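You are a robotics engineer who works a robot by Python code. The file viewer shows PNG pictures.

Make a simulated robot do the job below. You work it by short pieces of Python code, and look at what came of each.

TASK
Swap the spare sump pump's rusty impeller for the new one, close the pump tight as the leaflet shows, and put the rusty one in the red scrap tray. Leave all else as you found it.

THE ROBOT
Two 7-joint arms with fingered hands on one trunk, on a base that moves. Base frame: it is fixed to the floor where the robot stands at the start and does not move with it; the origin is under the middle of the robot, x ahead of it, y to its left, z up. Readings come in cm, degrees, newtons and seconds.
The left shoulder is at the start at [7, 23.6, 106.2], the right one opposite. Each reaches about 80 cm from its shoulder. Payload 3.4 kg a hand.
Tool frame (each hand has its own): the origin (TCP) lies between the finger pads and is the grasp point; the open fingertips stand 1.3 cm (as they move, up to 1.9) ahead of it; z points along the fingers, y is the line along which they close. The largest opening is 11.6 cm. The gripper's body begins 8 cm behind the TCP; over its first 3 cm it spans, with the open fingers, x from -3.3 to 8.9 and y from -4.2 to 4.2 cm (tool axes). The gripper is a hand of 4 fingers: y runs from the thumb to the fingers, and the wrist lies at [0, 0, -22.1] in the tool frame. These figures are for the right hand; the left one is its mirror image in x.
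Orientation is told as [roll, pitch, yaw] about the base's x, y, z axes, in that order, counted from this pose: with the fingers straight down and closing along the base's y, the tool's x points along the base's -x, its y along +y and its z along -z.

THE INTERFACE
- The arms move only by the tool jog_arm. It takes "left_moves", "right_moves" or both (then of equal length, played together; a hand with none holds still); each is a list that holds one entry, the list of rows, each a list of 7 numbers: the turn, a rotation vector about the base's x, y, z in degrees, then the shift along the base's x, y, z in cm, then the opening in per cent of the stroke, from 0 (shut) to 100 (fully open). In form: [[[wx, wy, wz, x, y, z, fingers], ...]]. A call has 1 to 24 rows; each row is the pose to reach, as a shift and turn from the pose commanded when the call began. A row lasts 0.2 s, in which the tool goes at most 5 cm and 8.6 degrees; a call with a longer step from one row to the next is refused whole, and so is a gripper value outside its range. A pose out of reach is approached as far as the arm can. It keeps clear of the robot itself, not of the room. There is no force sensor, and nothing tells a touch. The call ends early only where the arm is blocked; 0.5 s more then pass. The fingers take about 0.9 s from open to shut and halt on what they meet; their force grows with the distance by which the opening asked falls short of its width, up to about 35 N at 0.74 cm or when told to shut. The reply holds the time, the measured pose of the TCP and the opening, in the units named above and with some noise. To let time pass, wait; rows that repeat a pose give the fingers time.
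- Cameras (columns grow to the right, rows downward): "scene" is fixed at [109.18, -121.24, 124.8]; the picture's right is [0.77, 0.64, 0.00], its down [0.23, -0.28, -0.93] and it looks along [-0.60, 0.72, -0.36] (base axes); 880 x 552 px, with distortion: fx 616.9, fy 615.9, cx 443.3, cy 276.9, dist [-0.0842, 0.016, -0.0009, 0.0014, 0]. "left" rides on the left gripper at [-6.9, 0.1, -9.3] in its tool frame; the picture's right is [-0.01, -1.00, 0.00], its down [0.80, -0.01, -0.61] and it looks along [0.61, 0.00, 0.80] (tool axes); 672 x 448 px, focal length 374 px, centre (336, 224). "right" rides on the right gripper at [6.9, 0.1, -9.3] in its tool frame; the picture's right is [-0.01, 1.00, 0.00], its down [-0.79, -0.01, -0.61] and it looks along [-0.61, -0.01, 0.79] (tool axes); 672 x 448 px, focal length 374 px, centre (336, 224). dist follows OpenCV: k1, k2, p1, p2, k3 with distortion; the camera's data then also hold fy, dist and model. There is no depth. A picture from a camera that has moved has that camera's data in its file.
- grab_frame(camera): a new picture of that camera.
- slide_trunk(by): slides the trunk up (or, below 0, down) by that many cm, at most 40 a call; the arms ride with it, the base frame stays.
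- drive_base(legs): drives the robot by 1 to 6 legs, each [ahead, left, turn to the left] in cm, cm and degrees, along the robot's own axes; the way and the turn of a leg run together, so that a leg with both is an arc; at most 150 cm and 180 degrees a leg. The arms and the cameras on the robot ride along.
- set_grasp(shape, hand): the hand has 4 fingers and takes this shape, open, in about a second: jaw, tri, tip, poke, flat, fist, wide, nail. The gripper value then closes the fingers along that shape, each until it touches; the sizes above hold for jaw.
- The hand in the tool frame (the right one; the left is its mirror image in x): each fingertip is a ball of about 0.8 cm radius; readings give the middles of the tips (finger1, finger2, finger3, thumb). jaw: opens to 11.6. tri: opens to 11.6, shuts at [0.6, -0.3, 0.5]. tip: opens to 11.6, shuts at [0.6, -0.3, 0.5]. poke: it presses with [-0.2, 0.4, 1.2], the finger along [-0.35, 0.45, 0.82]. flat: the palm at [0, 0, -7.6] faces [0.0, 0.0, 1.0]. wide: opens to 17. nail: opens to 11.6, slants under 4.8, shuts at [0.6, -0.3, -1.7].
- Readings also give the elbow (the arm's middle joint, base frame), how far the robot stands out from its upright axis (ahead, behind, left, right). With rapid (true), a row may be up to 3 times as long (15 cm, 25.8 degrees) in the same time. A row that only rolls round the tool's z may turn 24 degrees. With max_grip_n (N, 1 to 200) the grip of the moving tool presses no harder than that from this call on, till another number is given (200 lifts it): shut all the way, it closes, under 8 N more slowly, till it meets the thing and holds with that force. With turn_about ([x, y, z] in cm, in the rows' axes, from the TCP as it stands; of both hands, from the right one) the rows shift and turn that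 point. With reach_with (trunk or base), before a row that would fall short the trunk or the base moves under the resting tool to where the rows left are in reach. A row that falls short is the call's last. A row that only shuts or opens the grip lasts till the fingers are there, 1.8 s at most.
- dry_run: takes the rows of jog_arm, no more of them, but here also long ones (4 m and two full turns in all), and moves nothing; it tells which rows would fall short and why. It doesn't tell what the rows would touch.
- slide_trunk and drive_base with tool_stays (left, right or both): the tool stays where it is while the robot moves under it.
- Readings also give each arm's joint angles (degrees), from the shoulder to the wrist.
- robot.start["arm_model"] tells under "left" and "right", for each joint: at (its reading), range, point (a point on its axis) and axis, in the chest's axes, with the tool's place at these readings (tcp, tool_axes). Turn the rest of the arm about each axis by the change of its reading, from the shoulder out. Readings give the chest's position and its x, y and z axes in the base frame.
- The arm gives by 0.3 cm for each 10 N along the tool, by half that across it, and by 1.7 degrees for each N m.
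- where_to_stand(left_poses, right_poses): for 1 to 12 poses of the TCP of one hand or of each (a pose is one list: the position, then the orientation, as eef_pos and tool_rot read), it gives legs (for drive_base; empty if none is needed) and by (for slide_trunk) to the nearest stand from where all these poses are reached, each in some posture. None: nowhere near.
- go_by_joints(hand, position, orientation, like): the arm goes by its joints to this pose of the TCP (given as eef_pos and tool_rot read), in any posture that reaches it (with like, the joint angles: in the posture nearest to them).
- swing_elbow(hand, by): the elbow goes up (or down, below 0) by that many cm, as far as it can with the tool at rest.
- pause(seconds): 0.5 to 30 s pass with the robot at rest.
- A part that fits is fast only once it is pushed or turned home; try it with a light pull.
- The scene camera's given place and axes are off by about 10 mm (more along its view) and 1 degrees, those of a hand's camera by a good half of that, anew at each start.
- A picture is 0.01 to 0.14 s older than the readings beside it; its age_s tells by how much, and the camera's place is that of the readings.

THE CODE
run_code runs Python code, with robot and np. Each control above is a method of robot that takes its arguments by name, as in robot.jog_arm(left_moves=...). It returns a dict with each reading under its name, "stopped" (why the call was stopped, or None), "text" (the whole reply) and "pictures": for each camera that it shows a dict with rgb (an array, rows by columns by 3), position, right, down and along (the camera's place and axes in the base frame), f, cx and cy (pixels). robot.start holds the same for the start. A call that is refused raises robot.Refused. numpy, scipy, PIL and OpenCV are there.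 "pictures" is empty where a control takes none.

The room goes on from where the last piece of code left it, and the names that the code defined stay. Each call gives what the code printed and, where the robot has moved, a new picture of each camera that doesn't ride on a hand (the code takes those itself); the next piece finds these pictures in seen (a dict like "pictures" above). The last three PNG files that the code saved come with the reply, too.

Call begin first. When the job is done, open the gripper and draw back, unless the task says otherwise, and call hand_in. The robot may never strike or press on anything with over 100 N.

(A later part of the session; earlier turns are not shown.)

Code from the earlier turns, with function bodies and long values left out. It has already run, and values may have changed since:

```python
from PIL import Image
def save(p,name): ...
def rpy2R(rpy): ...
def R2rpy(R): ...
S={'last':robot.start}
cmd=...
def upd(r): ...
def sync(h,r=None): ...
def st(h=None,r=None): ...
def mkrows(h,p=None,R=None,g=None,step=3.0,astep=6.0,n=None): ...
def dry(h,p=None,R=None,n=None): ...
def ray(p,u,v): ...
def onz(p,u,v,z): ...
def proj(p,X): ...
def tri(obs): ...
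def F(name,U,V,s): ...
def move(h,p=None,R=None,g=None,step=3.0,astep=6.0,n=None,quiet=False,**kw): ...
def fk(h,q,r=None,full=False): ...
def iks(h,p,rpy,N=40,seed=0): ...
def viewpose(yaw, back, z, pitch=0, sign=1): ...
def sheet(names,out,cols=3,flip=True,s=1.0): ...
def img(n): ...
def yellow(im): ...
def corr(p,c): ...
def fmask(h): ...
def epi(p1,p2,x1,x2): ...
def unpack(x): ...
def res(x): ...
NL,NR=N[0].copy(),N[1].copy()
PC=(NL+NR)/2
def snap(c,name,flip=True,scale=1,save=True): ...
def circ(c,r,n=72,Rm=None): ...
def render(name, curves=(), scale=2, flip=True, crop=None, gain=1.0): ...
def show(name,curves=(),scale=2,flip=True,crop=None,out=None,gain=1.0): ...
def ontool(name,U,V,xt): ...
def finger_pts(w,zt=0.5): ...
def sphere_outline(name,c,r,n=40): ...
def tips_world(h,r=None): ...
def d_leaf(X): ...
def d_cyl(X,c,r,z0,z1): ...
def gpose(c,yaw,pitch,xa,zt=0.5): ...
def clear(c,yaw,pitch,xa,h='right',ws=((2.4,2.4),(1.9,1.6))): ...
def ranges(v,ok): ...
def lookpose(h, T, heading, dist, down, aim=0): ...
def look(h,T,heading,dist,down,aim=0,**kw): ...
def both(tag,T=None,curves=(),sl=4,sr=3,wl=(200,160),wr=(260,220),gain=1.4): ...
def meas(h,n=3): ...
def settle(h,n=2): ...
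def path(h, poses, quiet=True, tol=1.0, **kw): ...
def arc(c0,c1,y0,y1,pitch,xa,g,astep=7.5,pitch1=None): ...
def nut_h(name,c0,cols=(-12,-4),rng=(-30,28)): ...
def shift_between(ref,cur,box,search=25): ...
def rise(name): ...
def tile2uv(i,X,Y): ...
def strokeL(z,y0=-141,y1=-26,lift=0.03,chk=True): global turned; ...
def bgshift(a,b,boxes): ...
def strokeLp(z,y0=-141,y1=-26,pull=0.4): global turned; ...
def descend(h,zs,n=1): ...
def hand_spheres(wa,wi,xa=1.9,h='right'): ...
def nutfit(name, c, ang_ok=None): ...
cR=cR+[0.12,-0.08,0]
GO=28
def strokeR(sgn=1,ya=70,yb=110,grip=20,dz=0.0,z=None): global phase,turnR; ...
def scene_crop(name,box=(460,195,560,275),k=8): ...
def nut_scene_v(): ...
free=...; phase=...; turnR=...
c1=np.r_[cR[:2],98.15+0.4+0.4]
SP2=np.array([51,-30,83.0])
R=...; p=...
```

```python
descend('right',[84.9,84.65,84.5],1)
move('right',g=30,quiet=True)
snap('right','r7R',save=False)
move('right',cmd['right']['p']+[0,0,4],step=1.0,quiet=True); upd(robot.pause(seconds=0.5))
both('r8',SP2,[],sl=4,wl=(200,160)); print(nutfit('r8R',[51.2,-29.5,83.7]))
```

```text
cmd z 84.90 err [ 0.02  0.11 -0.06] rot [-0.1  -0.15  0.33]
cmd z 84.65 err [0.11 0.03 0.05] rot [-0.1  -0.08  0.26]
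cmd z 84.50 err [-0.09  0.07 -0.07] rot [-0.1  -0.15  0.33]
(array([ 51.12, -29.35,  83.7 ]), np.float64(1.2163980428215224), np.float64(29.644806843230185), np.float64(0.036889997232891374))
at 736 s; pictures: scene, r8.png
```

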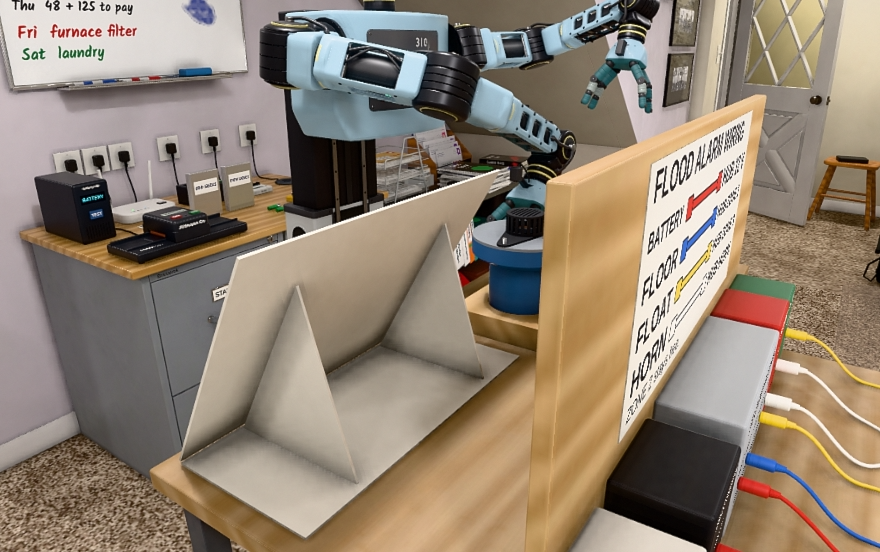

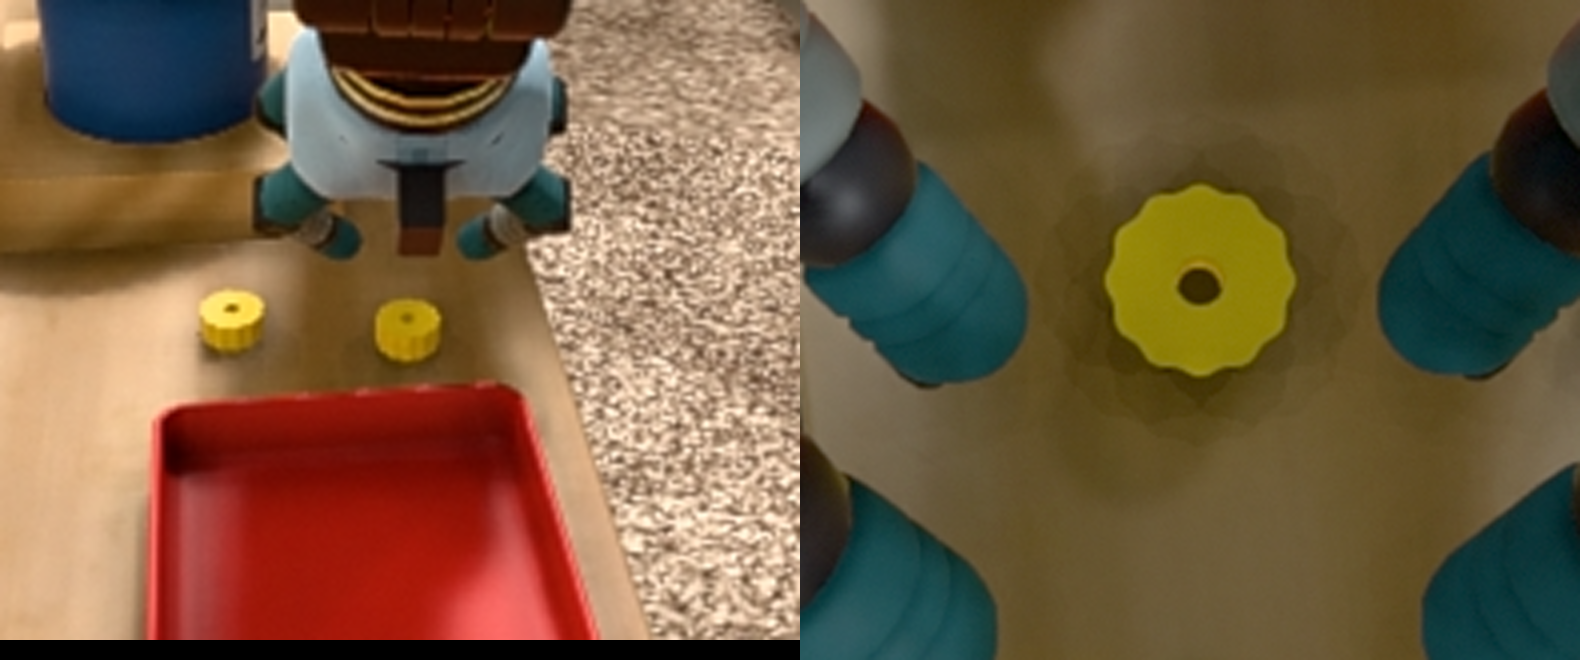

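```python
NUT2=np.array([51.1,-29.4,83.7])
move('right',cmd['right']['p']+[0,0,12],quiet=True,step=2)
move('right',[52,-46,112],[0,0,20],g=100)
move('left',[52,-2,112],[0,20,90],quiet=True)
r=upd(robot.drive_base(legs=[[-1.9,17.9,0],[0,0,15]])); sync('left');sync('right'); st(); print(r['text'].split('trunk travel')[1])
```

```text
right pos [52.1, -46.04, 111.96] rot [-0.5, -0.2, 20.0] gap 11.62 q [128.0, 46.3, -108.0, 121.2, 116.8, -86.4, -40.1] elb [38.79, -73.36, 134.85]
 t 740.9 stopped None
left pos [41.19, 24.52, 111.8] rot [-0.2, 20.0, 105.0] gap 11.61 q [105.2, 87.4, -86.6, 118.7, -63.6, 94.4, 35.7] elb [10.08, 38.06, 123.93]
right pos [52.69, -17.79, 112.08] rot [-0.5, 0.0, 35.1] gap 11.62 q [127.9, 46.2, -108.0, 121.1, 116.8, -86.5, -40.0] elb [47.06, -47.67, 134.95]
 t 744.9 stopped None
 left (down, up): [-73.5, 20.5]
robot x, y, heading: [13.21, -14.24, 15.2]
stands out: [44.8, 26.3, 57.2, 48.2]
chest position: [13.28, -13.87, 122.79]
chest axes: [[0.9655, 0.2604, -0.0022], [-0.2604, 0.9655, -0.0004], [0.0021, 0.0009, 1.0]]
at 745 s; pictures: scene
```

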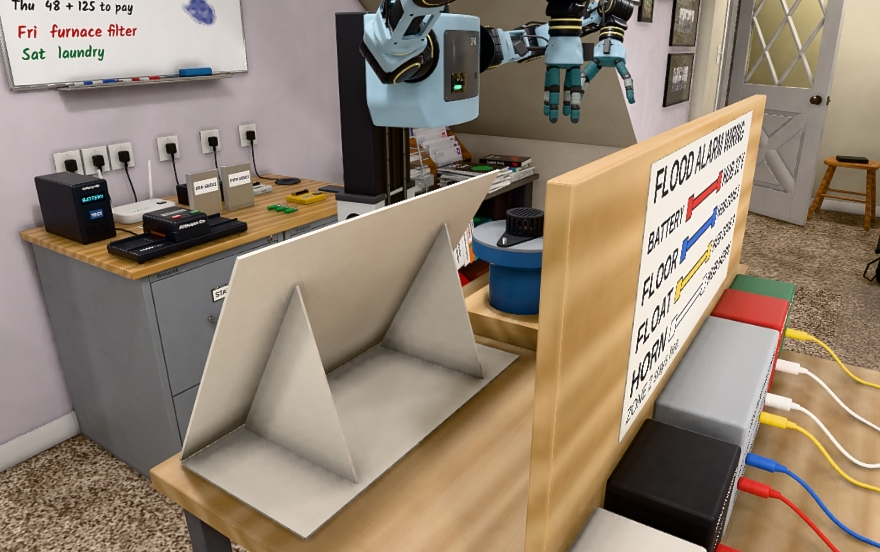

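```python
move('right',[56,-10,108],[0,15,0]); upd(robot.pause(seconds=0.5))
snap('right','v1',save=False)
grid=[np.array([[x,y,82.05] for x in range(45,86,5) for y in range(-35,6,5)]),np.array([[60,-10,82.05]])]
show('v1',grid,2,out='o1')
move('right',[60,-43,108],[0,10,0]); upd(robot.pause(seconds=0.5))
snap('right','v2',save=False)
SL=np.r_[NL[:2],97.9];SR=np.r_[NR[:2],97.9]
show('v2',[SL,SR,circ(np.r_[PC[:2],96.85],7.95,100),circ(np.r_[PC[:2],100.25],2.85,50)],3,crop=(150,100,520,448),out='o2',gain=1.3)
```

```text
right pos [55.77, -10.03, 107.83] rot [-0.4, 15.0, -0.3] gap 11.62 q [116.6, 26.8, -111.7, 93.5, 127.7, -84.7, -16.4] elb [51.22, -38.41, 133.61]
 t 746.7 stopped None
right pos [59.86, -42.95, 107.91] rot [0.0, 10.0, 0.0] gap 11.62 q [127.1, 82.7, -117.6, 106.8, 103.3, -105.3, -50.3] elb [38.37, -59.7, 125.71]
 t 750.9 stopped None
at 751 s; pictures: scene, o1.png, o2.png
```

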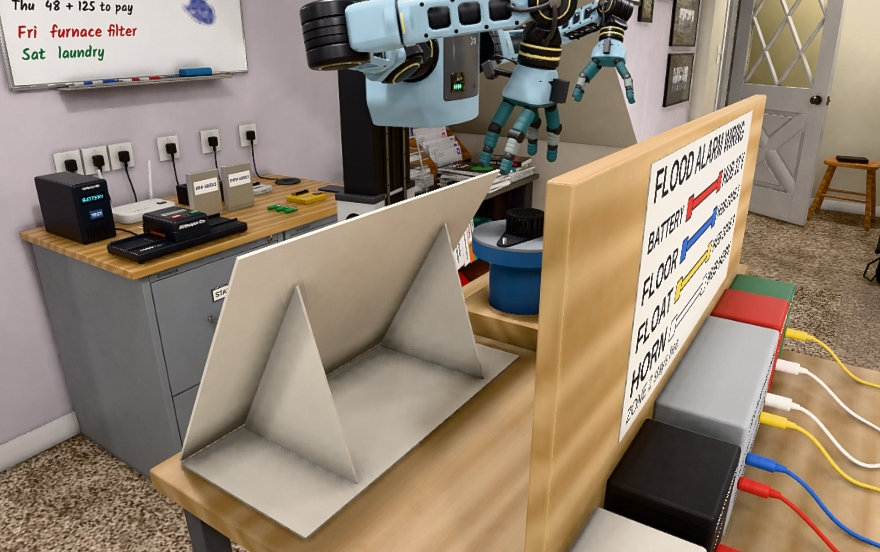

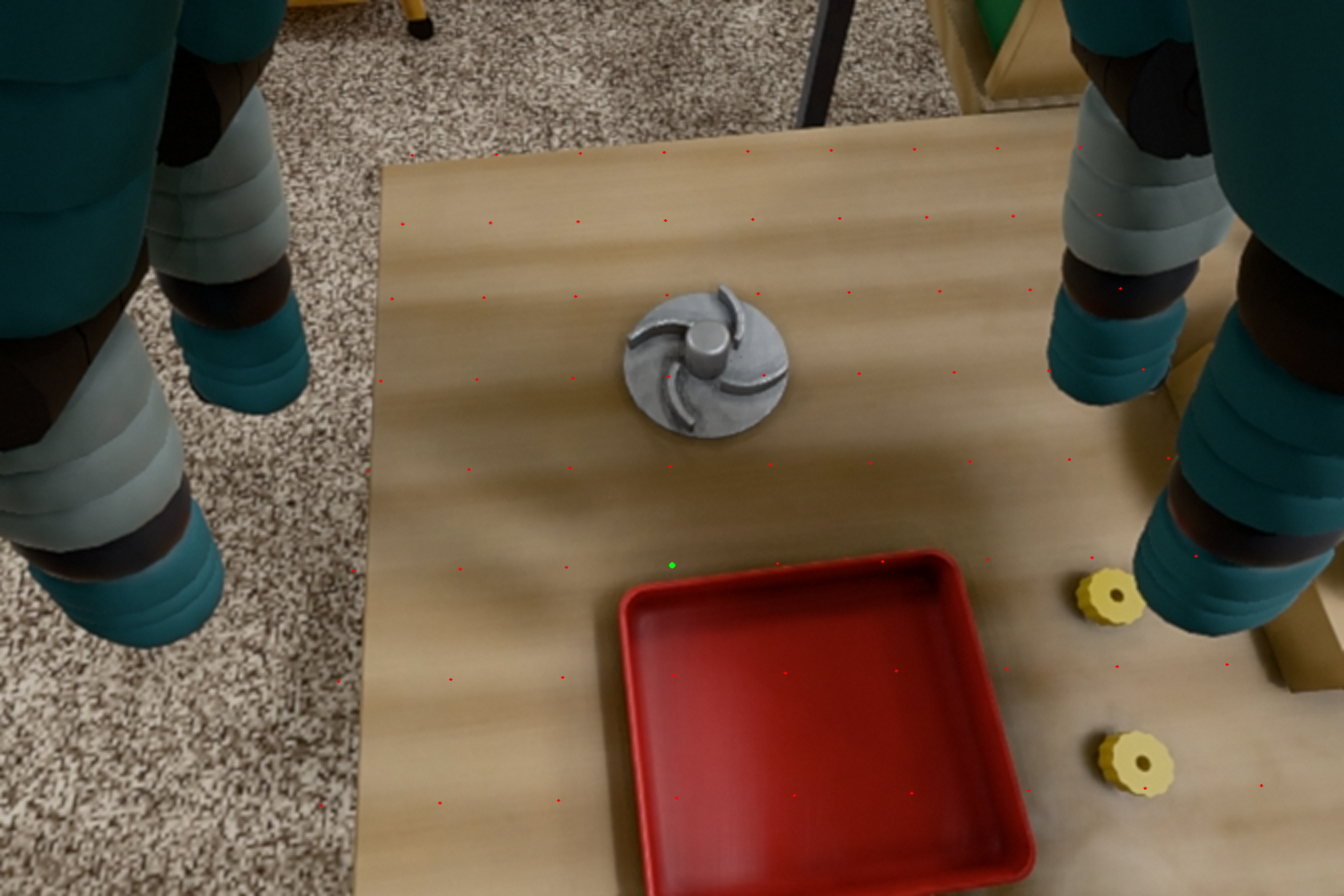

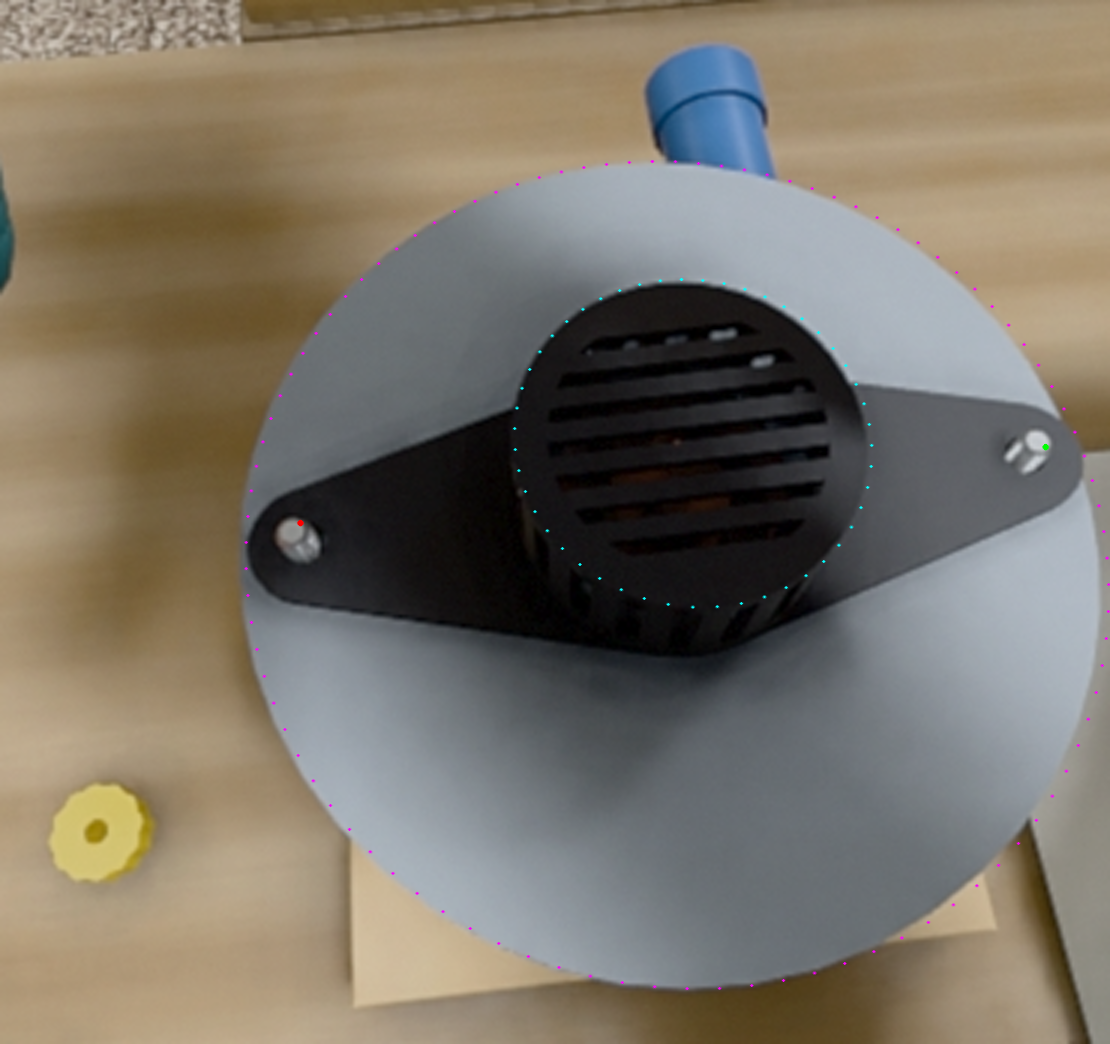

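```python
YS=-84.3
move('right',[62,-44,110],[0,0,YS],g=54)
move('left',[48,-10,108],[0,30,120],quiet=True)
p,R=lookpose('left',np.r_[PC[:2],97.5],312,30,16); dry('left',p,R); move('left',p,R); OBS1=(p,R)
move('right',[PC[0],PC[1],103],step=2,quiet=True); settle('right')
move('right',[PC[0],PC[1],99.7],step=1); upd(robot.pause(seconds=0.5))
CS=np.r_[PC[:2],100.25]
both('g1',np.r_[PC[:2],98.5],[circ(CS,2.85,50),SL,SR],sl=3.5,wl=(240,180),wr=(380,400),sr=2)
```

```text
right pos [61.6, -43.97, 109.97] rot [-0.2, -0.2, -84.7] gap 6.24 q [124.7, 86.4, -109.2, 109.6, 97.1, -104.0, 33.4] elb [36.96, -59.91, 124.46]
 t 755.0 stopped None
every row is in reach
left fingertips at the last pose, as now bent (base frame): [[44.8, -35.0, 101.0], [46.9, -37.3, 103.3], [56.6, -28.5, 103.3], [54.6, -26.2, 101.0]]
left pos [50.44, -31.58, 102.63] rot [0.1, 36.4, 131.8] gap 11.61 q [97.5, -13.5, -98.2, 96.9, -114.8, 56.3, 148.2] elb [40.97, 8.39, 125.56]
 t 760.9 stopped None
settle err [-0.22 -0.2  -0.12] [-0.22  0.18 -0.4 ]
right pos [62.44, -44.81, 99.69] rot [0.1, 0.1, -84.1] gap 6.24 q [113.1, 89.2, -114.6, 111.0, 89.7, -88.3, 30.9] elb [36.16, -60.58, 123.05]
 t 765.2 stopped None
at 766 s; pictures: scene, g1.png
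```

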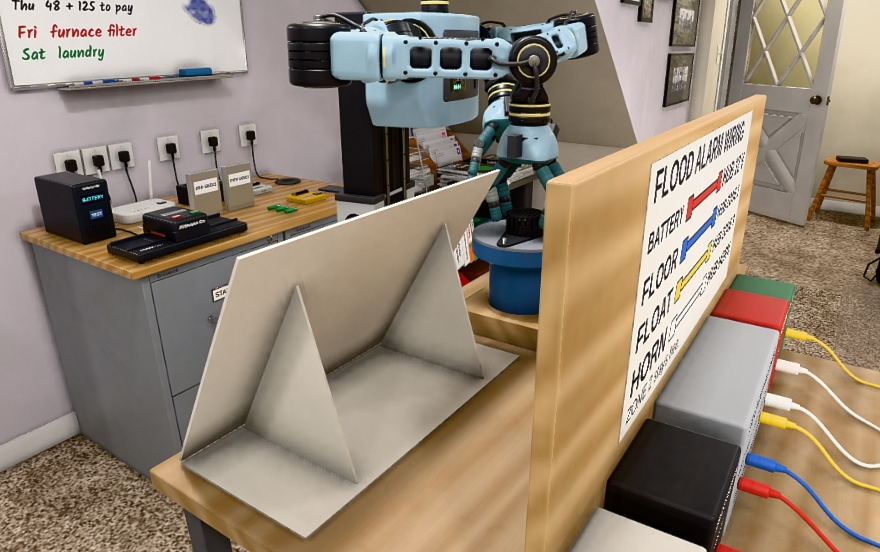

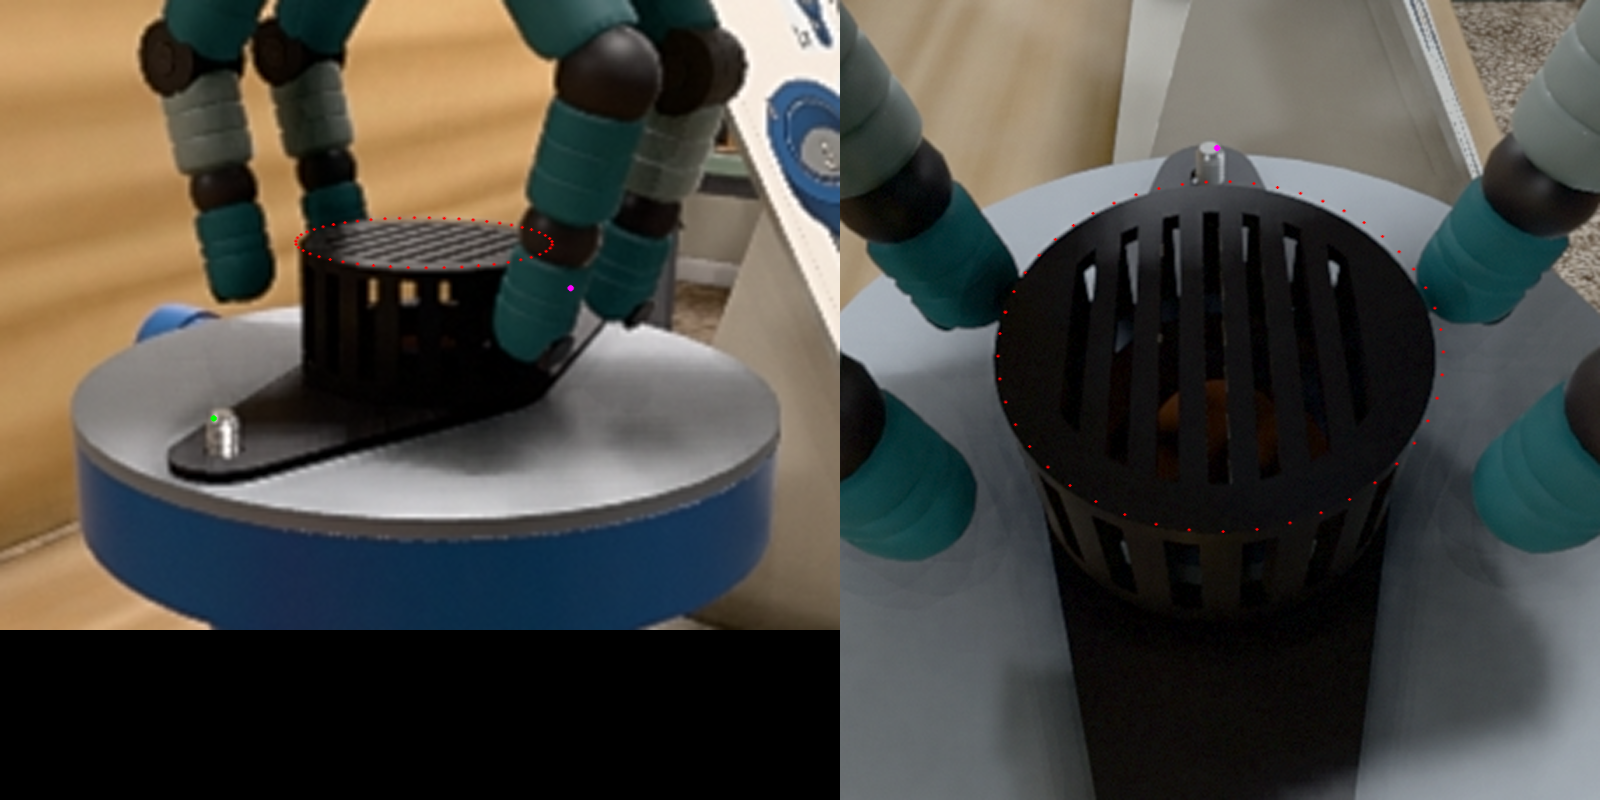

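```python
move('right',cmd['right']['p']+[0.07,0,0],quiet=True)
move('right',g=0,max_grip_n=12,quiet=True)
STR_G=meas('right',2); print(STR_G[0],R2rpy(STR_G[1]),STR_G[2]); STR_CMD=(cmd['right']['p'].copy(),cmd['right']['R'].copy())
both('g2',np.r_[PC[:2],98.5],[],sl=3.5,wl=(240,180),wr=(380,400),sr=2)
move('right',cmd['right']['p']+[0,0,1.3],step=0.3); upd(robot.pause(seconds=0.5))
both('g3',np.r_[PC[:2],98.5],[],sl=3.5,wl=(240,180),wr=(380,400),sr=2)
```

```text
[ 62.6  -44.8   99.67] [  0.1   0.1 -84. ] [[ 1.95  2.82  0.41]
 [-1.94  3.09  0.44]
 [-1.91 -3.02  0.48]
 [ 1.84 -2.73  0.38]]
right pos [62.74, -44.76, 100.98] rot [0.1, 0.2, -84.1] gap 4.13 q [113.8, 89.0, -113.1, 110.7, 90.5, -90.2, 30.8] elb [36.23, -60.45, 123.06]
 t 770.2 stopped None
at 771 s; pictures: scene, g2.png, g3.png
```

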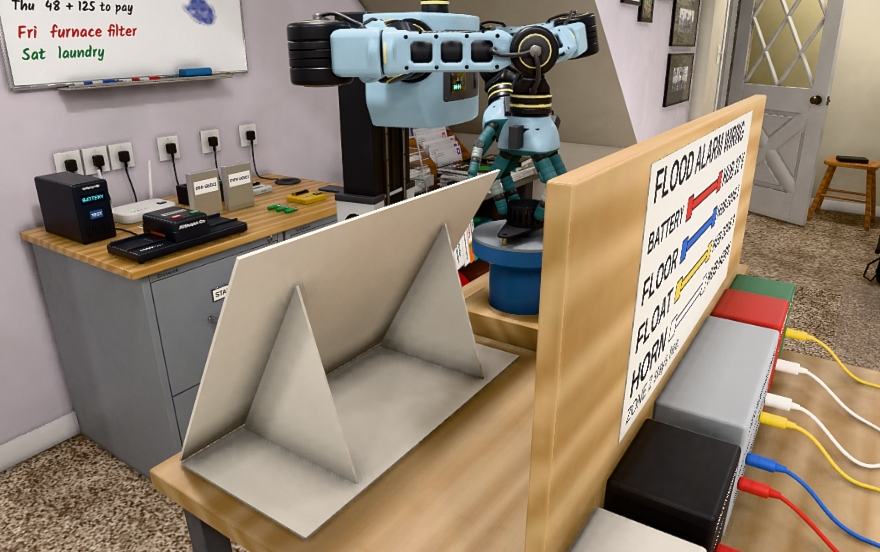

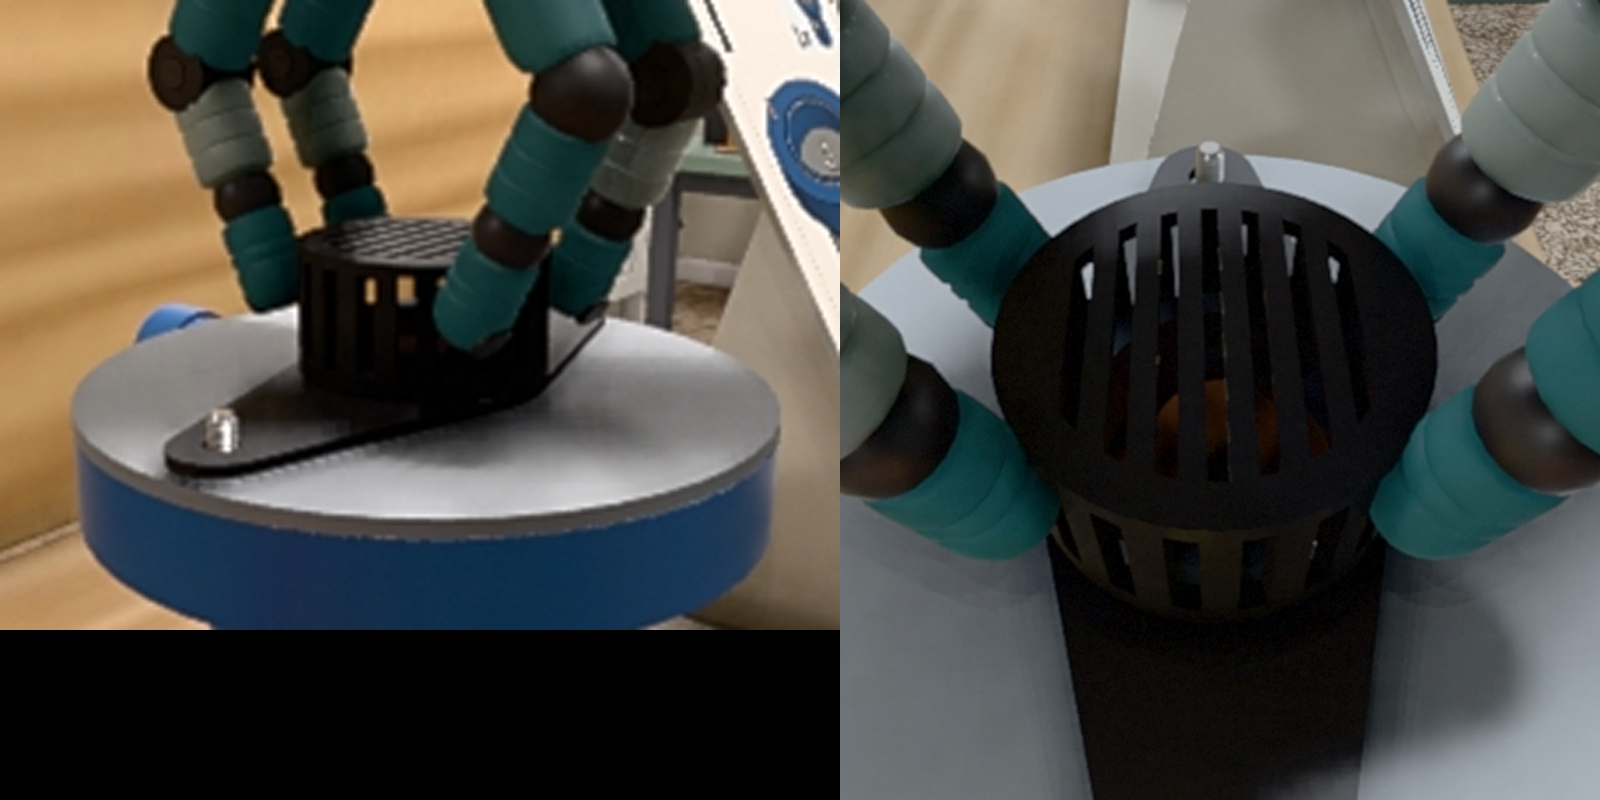

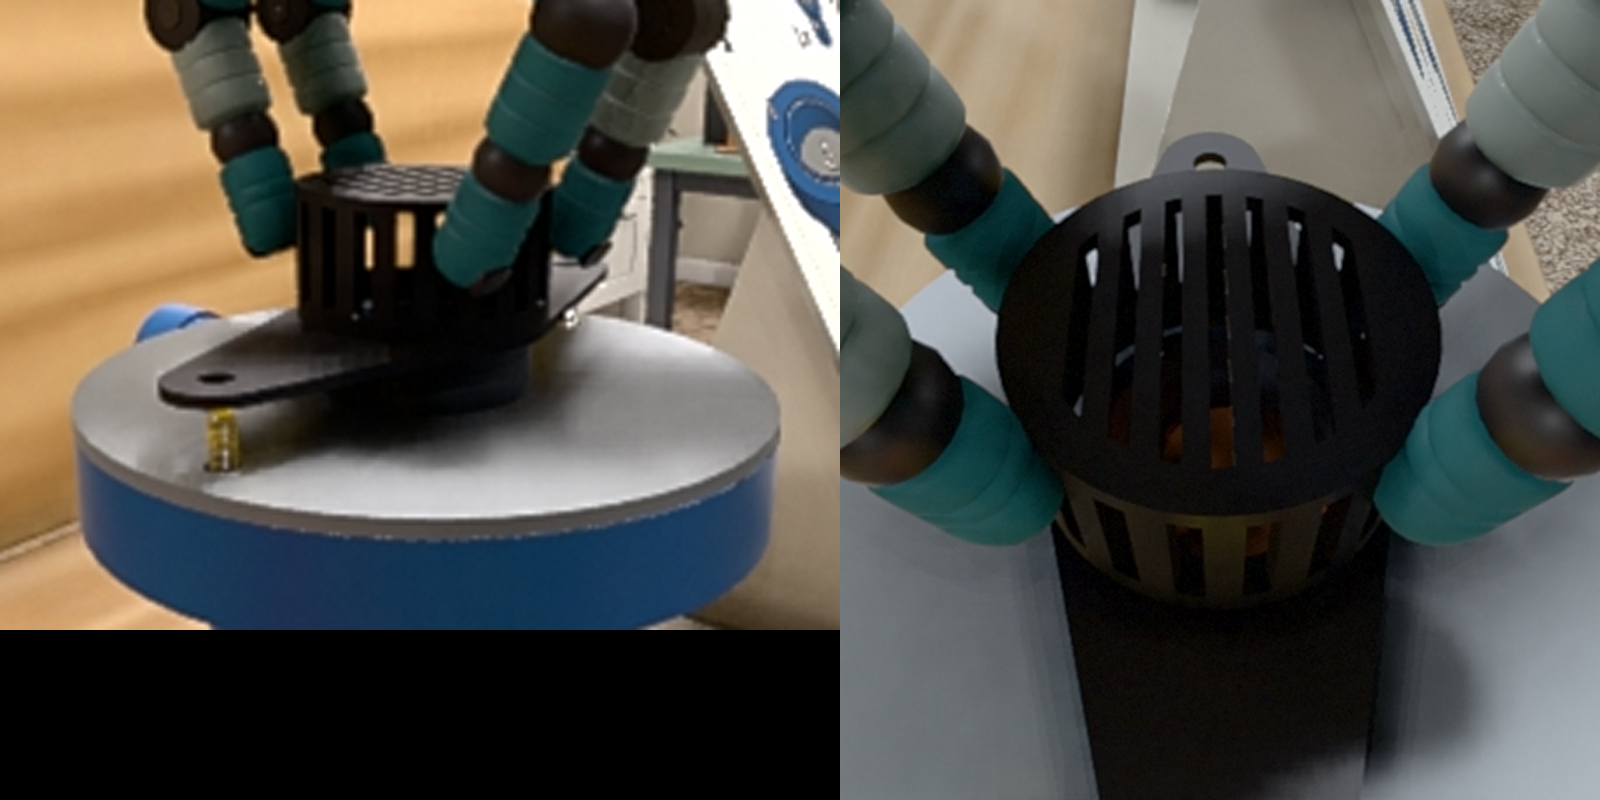

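```python
move('right',cmd['right']['p']+[0,0,7],step=1.0,quiet=True)
move('left',[46,-8,108],[0,30,120],quiet=True)
move('left',[50,22,104],[0,25,100])
move('right',[60,-25,106],[0,0,-40],step=2,quiet=True)
move('right',[58,-1.5,100],[0,0,5.7],step=2)
move('right',[58,-1.5,86.5],step=2); settle('right')
snap('right','g4R',save=False); snap('left','g4L',save=False)
Image.fromarray(np.hstack([render('g4L',[],1.3),render('g4R',[],1.3,gain=1.4)])).save('o1.png')
```

```text
left pos [49.98, 22.26, 104.05] rot [0.0, 25.1, 100.3] gap 11.61 q [95.0, 71.2, -93.0, 103.6, -65.6, 79.8, 25.8] elb [17.9, 37.73, 123.43]
 t 779.8 stopped None
right pos [58.17, -1.34, 100.16] rot [0.2, -0.1, 6.1] gap 4.05 q [101.4, 12.7, -104.6, 85.8, 102.1, -78.7, -10.5] elb [52.53, -31.31, 127.67]
 t 786.8 stopped None
right pos [58.03, -1.39, 86.54] rot [0.2, 0.0, 6.1] gap 4.02 q [88.3, 8.4, -113.2, 78.9, 92.9, -66.4, -10.8] elb [52.58, -29.14, 120.63]
 t 788.9 stopped None
settle err [0.05 0.11 0.04] [ 0.21 -0.08  0.4 ]
at 791 s; pictures: scene, o1.png
```

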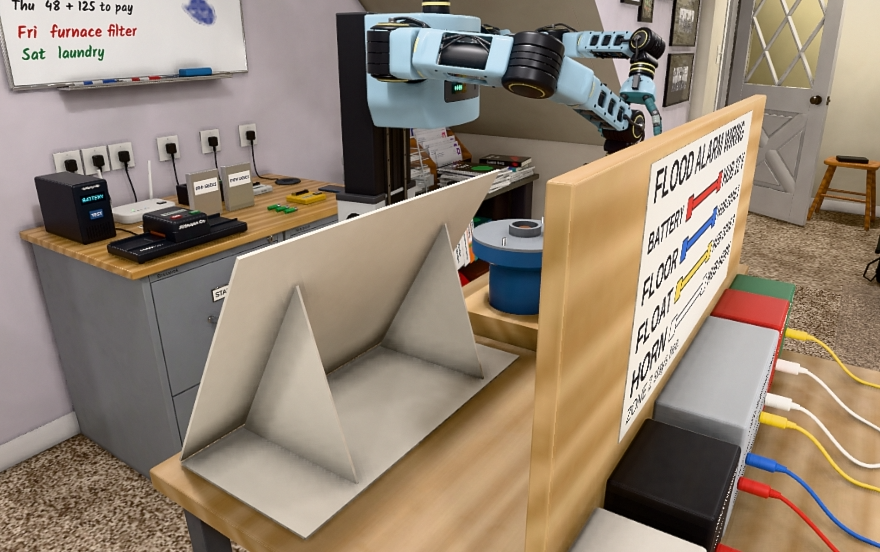

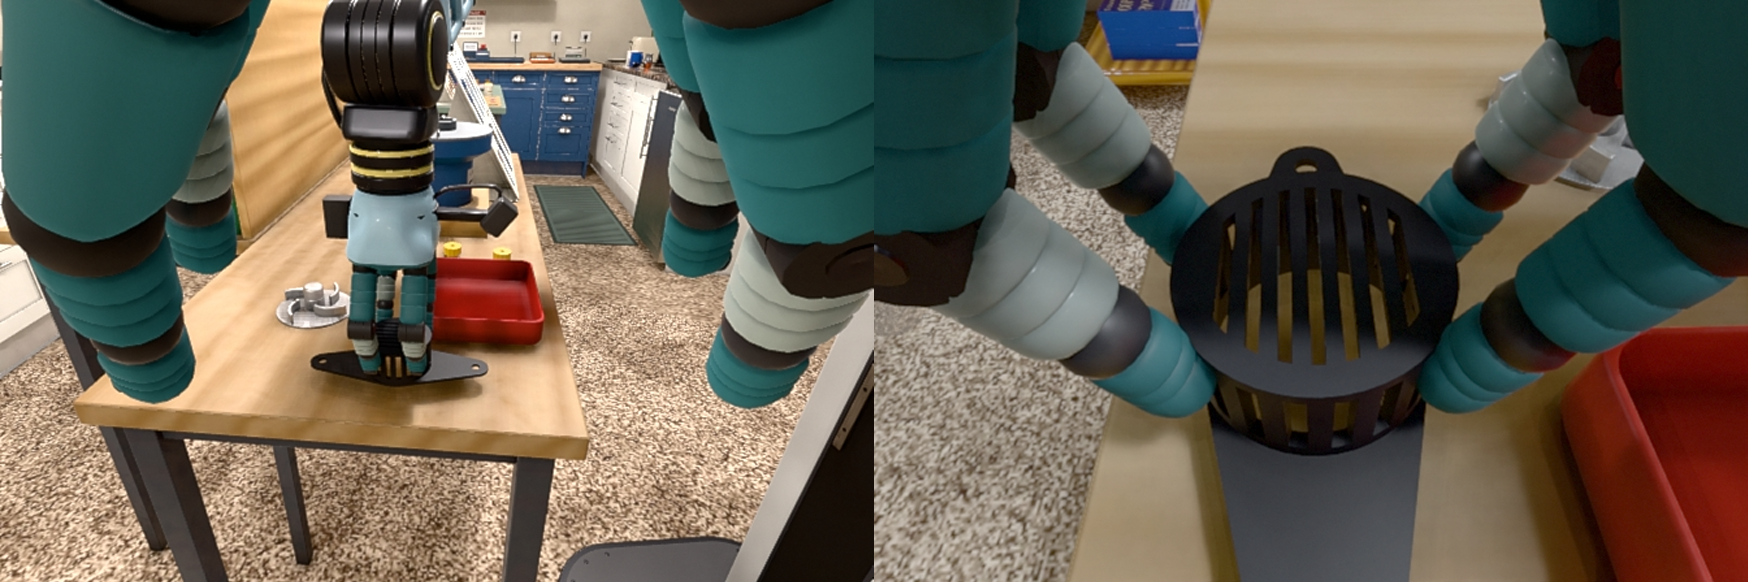

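```python
descend('right',[85.3,85.0,84.85],1)
snap('right','g5R',save=False)
move('right',g=52,quiet=True)
STR_T=(cmd['right']['p'].copy(),cmd['right']['R'].copy())
snap('right','g6R',save=False)
move('right',cmd['right']['p']+[0,0,6],step=1.5,quiet=True); snap('right','g7R',save=False); snap('left','g7L',save=False)
move('right',[58,-10,106],quiet=True)
move('right',[PC[0],PC[1],106],[0,0,YS]); 
move('left',[46,-8,108],[0,30,120],quiet=True); move('left',*OBS1)
upd(robot.pause(seconds=0.5))
Image.fromarray(np.hstack([render(n,[],1,gain=1.3) for n in ['g6R','g7L']])).save('o1.png')
both('p1',np.r_[PC[:2],97],[circ(np.r_[PC[:2],98.2],2.3,50)],sl=3.5,wl=(240,180),wr=(380,400),sr=2)
```

```text
cmd z 85.30 err [-0.11  0.14 -0.02] rot [-0.   0.  -0.1]
cmd z 85.00 err [-0.03  0.1  -0.01] rot [-0.   0.  -0.1]
cmd z 84.85 err [ 0.05  0.11 -0.04] rot [-0.   0.  -0.1]
right pos [62.72, -44.73, 105.98] rot [-0.4, 0.2, -84.4] gap 6.06 q [116.4, 87.9, -107.3, 108.9, 94.2, -98.5, 30.6] elb [36.59, -60.01, 123.52]
 t 803.5 stopped None
left pos [50.48, -31.55, 102.57] rot [-0.1, 36.2, 132.1] gap 11.61 q [97.2, -13.7, -98.6, 96.8, -115.3, 56.3, 148.7] elb [40.99, 8.54, 125.84]
 t 808.6 stopped None
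at 809 s; pictures: scene, o1.png, p1.png
```

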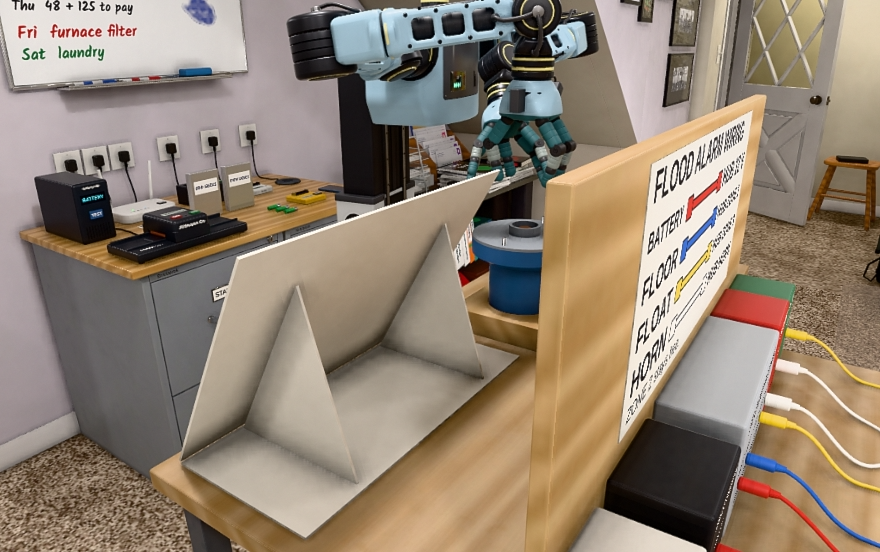

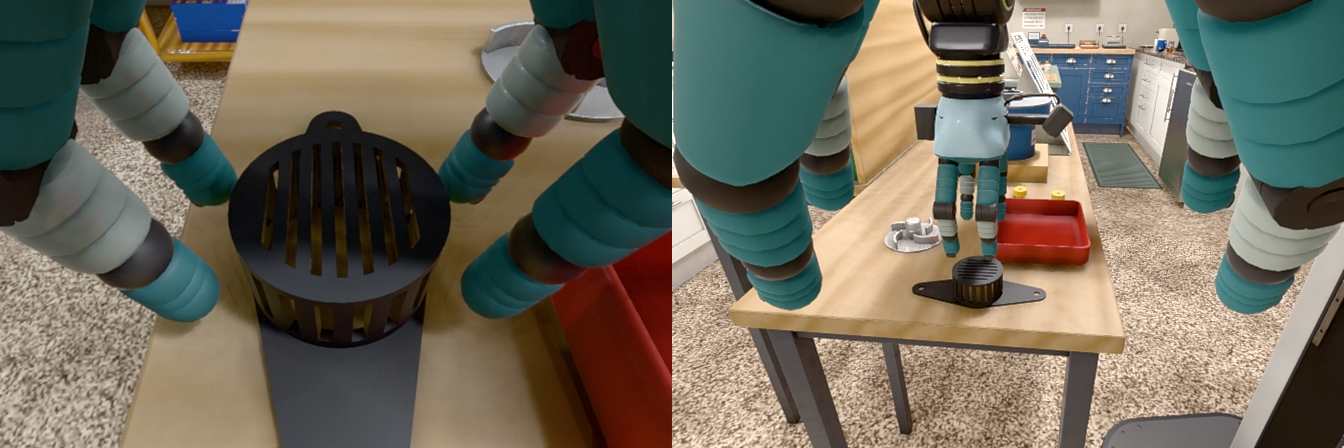

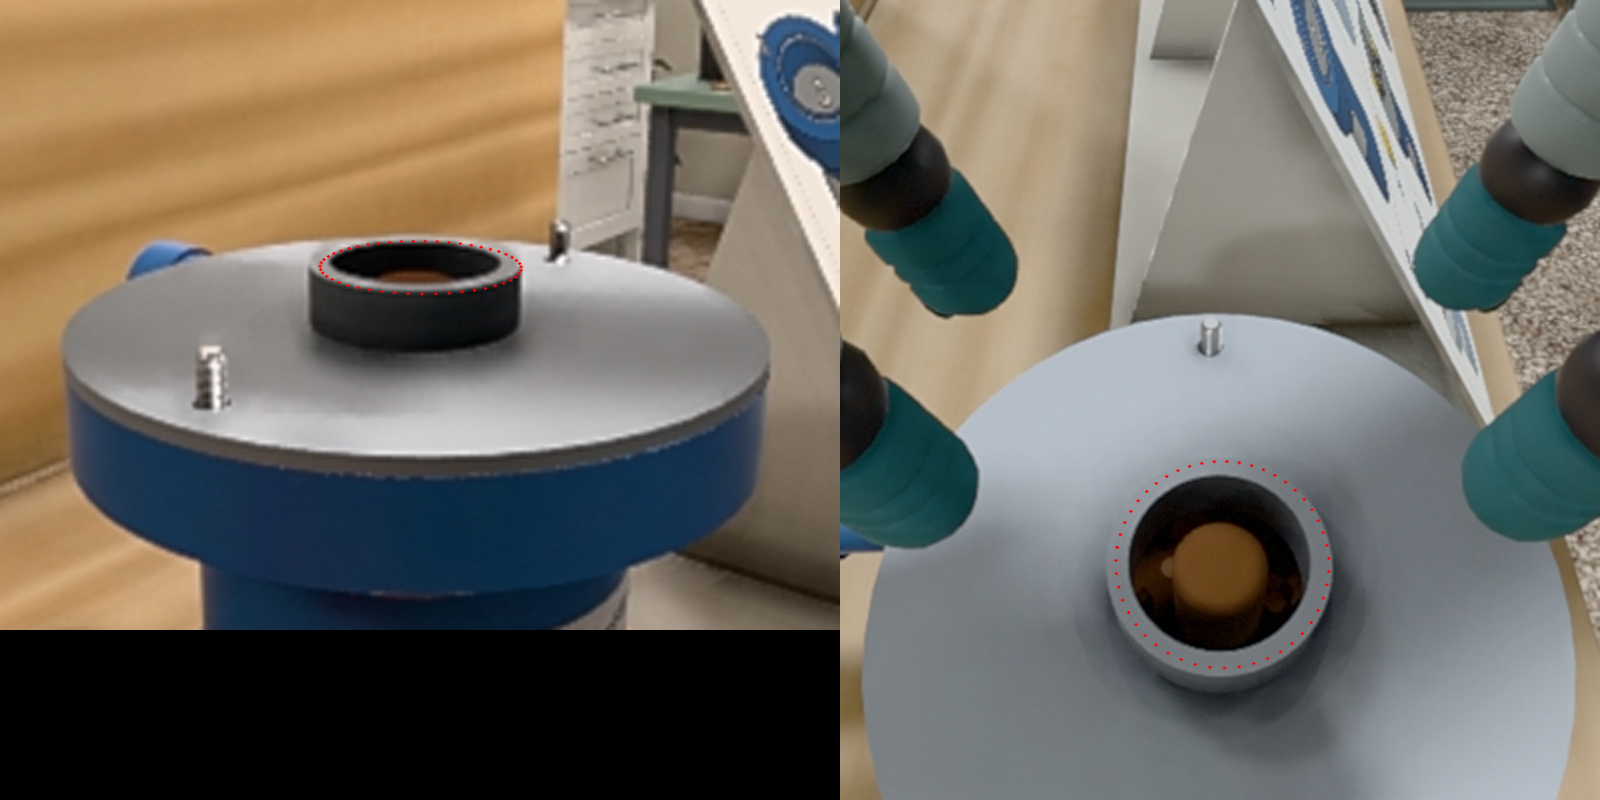

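```python
move('right',g=45,quiet=True)
move('right',[PC[0]+0.08,PC[1]+0.08,100.5],step=2,quiet=True); settle('right')
move('right',[PC[0]+0.08,PC[1]+0.08,98.35],step=0.6); upd(robot.pause(seconds=0.5))
both('p2',np.r_[PC[:2],97],[circ(np.r_[PC[:2],98.25],2.42,50)],sl=3.5,wl=(240,180),wr=(380,400),sr=2)
```

```text
settle err [ 0.11  0.18 -0.  ] [ 0.16  0.42 -0.1 ]
right pos [62.5, -45.1, 98.29] rot [0.2, 0.1, -84.3] gap 5.14 q [107.1, 89.3, -111.9, 110.7, 88.3, -85.1, 30.9] elb [36.09, -60.65, 123.35]
 t 814.2 stopped None
at 815 s; pictures: scene, p2.png
```

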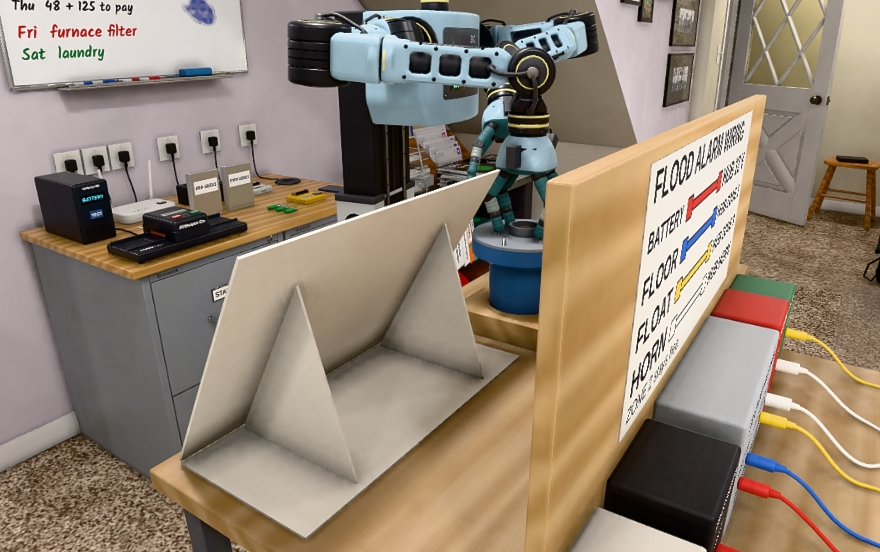

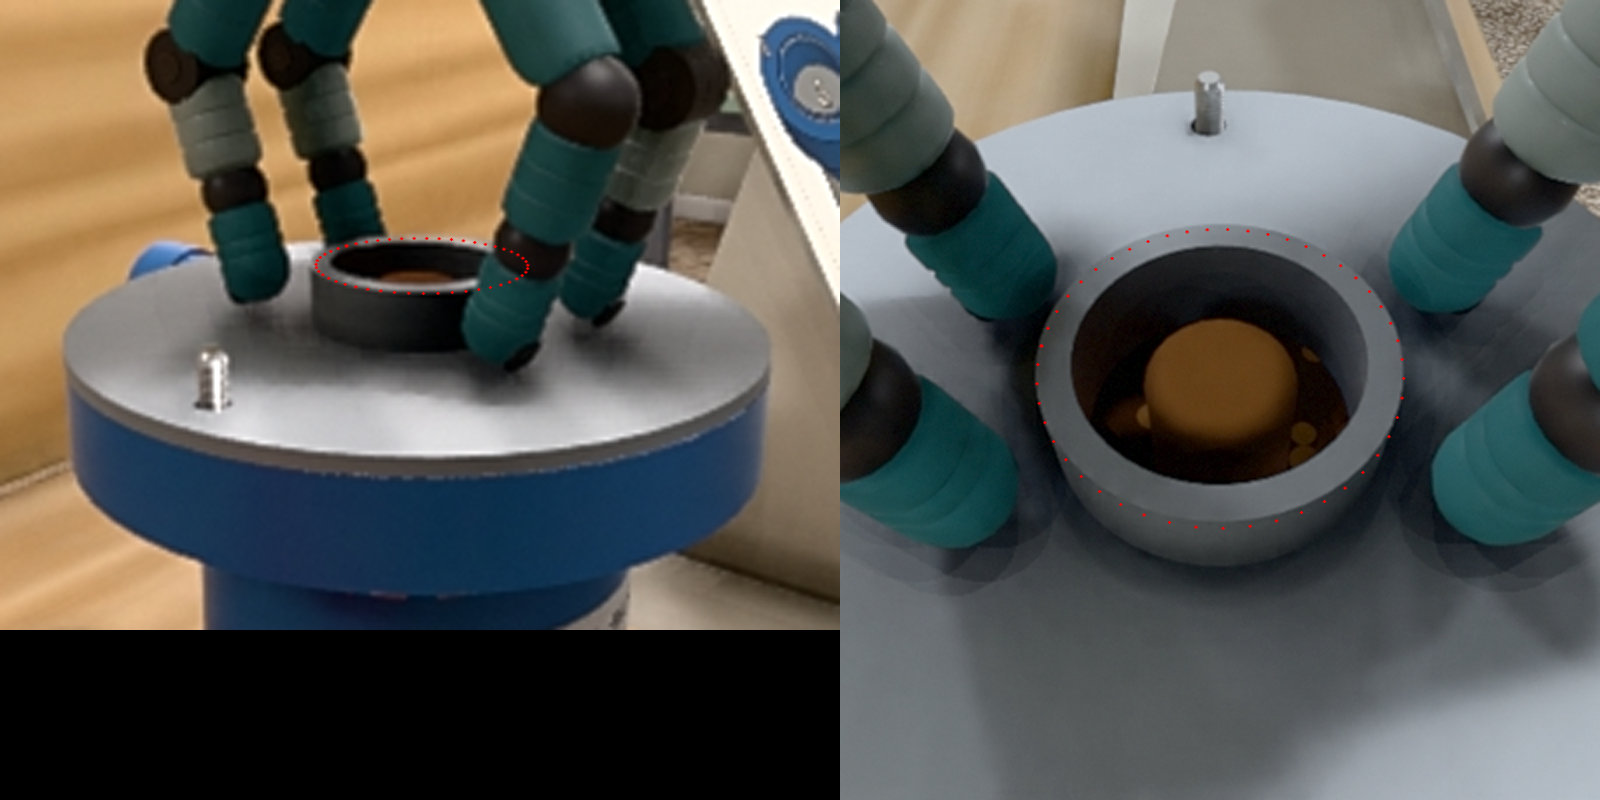

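```python
move('right',g=0,max_grip_n=15,quiet=True)
PL_G=meas('right',2); print(PL_G[0],R2rpy(PL_G[1]),PL_G[2]); PL_CMD=(cmd['right']['p'].copy(),cmd['right']['R'].copy())
both('p3',np.r_[PC[:2],97],[],sl=3.5,wl=(240,180),wr=(380,400),sr=2)
move('right',cmd['right']['p']+[0,0,0.6],step=0.2); upd(robot.pause(seconds=0.5))
both('p4',np.r_[PC[:2],97],[],sl=3.5,wl=(240,180),wr=(380,400),sr=2)
```

```text
[ 62.47 -45.07  98.24] [  0.3   0.1 -84.4] [[ 1.88  2.4   0.42]
 [-1.94  2.12  0.47]
 [-1.88 -2.06  0.51]
 [ 1.87 -2.22  0.35]]
right pos [62.48, -44.84, 98.65] rot [0.2, 0.1, -84.4] gap 2.87 q [107.4, 89.5, -111.3, 111.1, 88.6, -85.9, 31.2] elb [36.22, -60.6, 122.87]
 t 818.7 stopped None
at 819 s; pictures: scene, p3.png, p4.png
```

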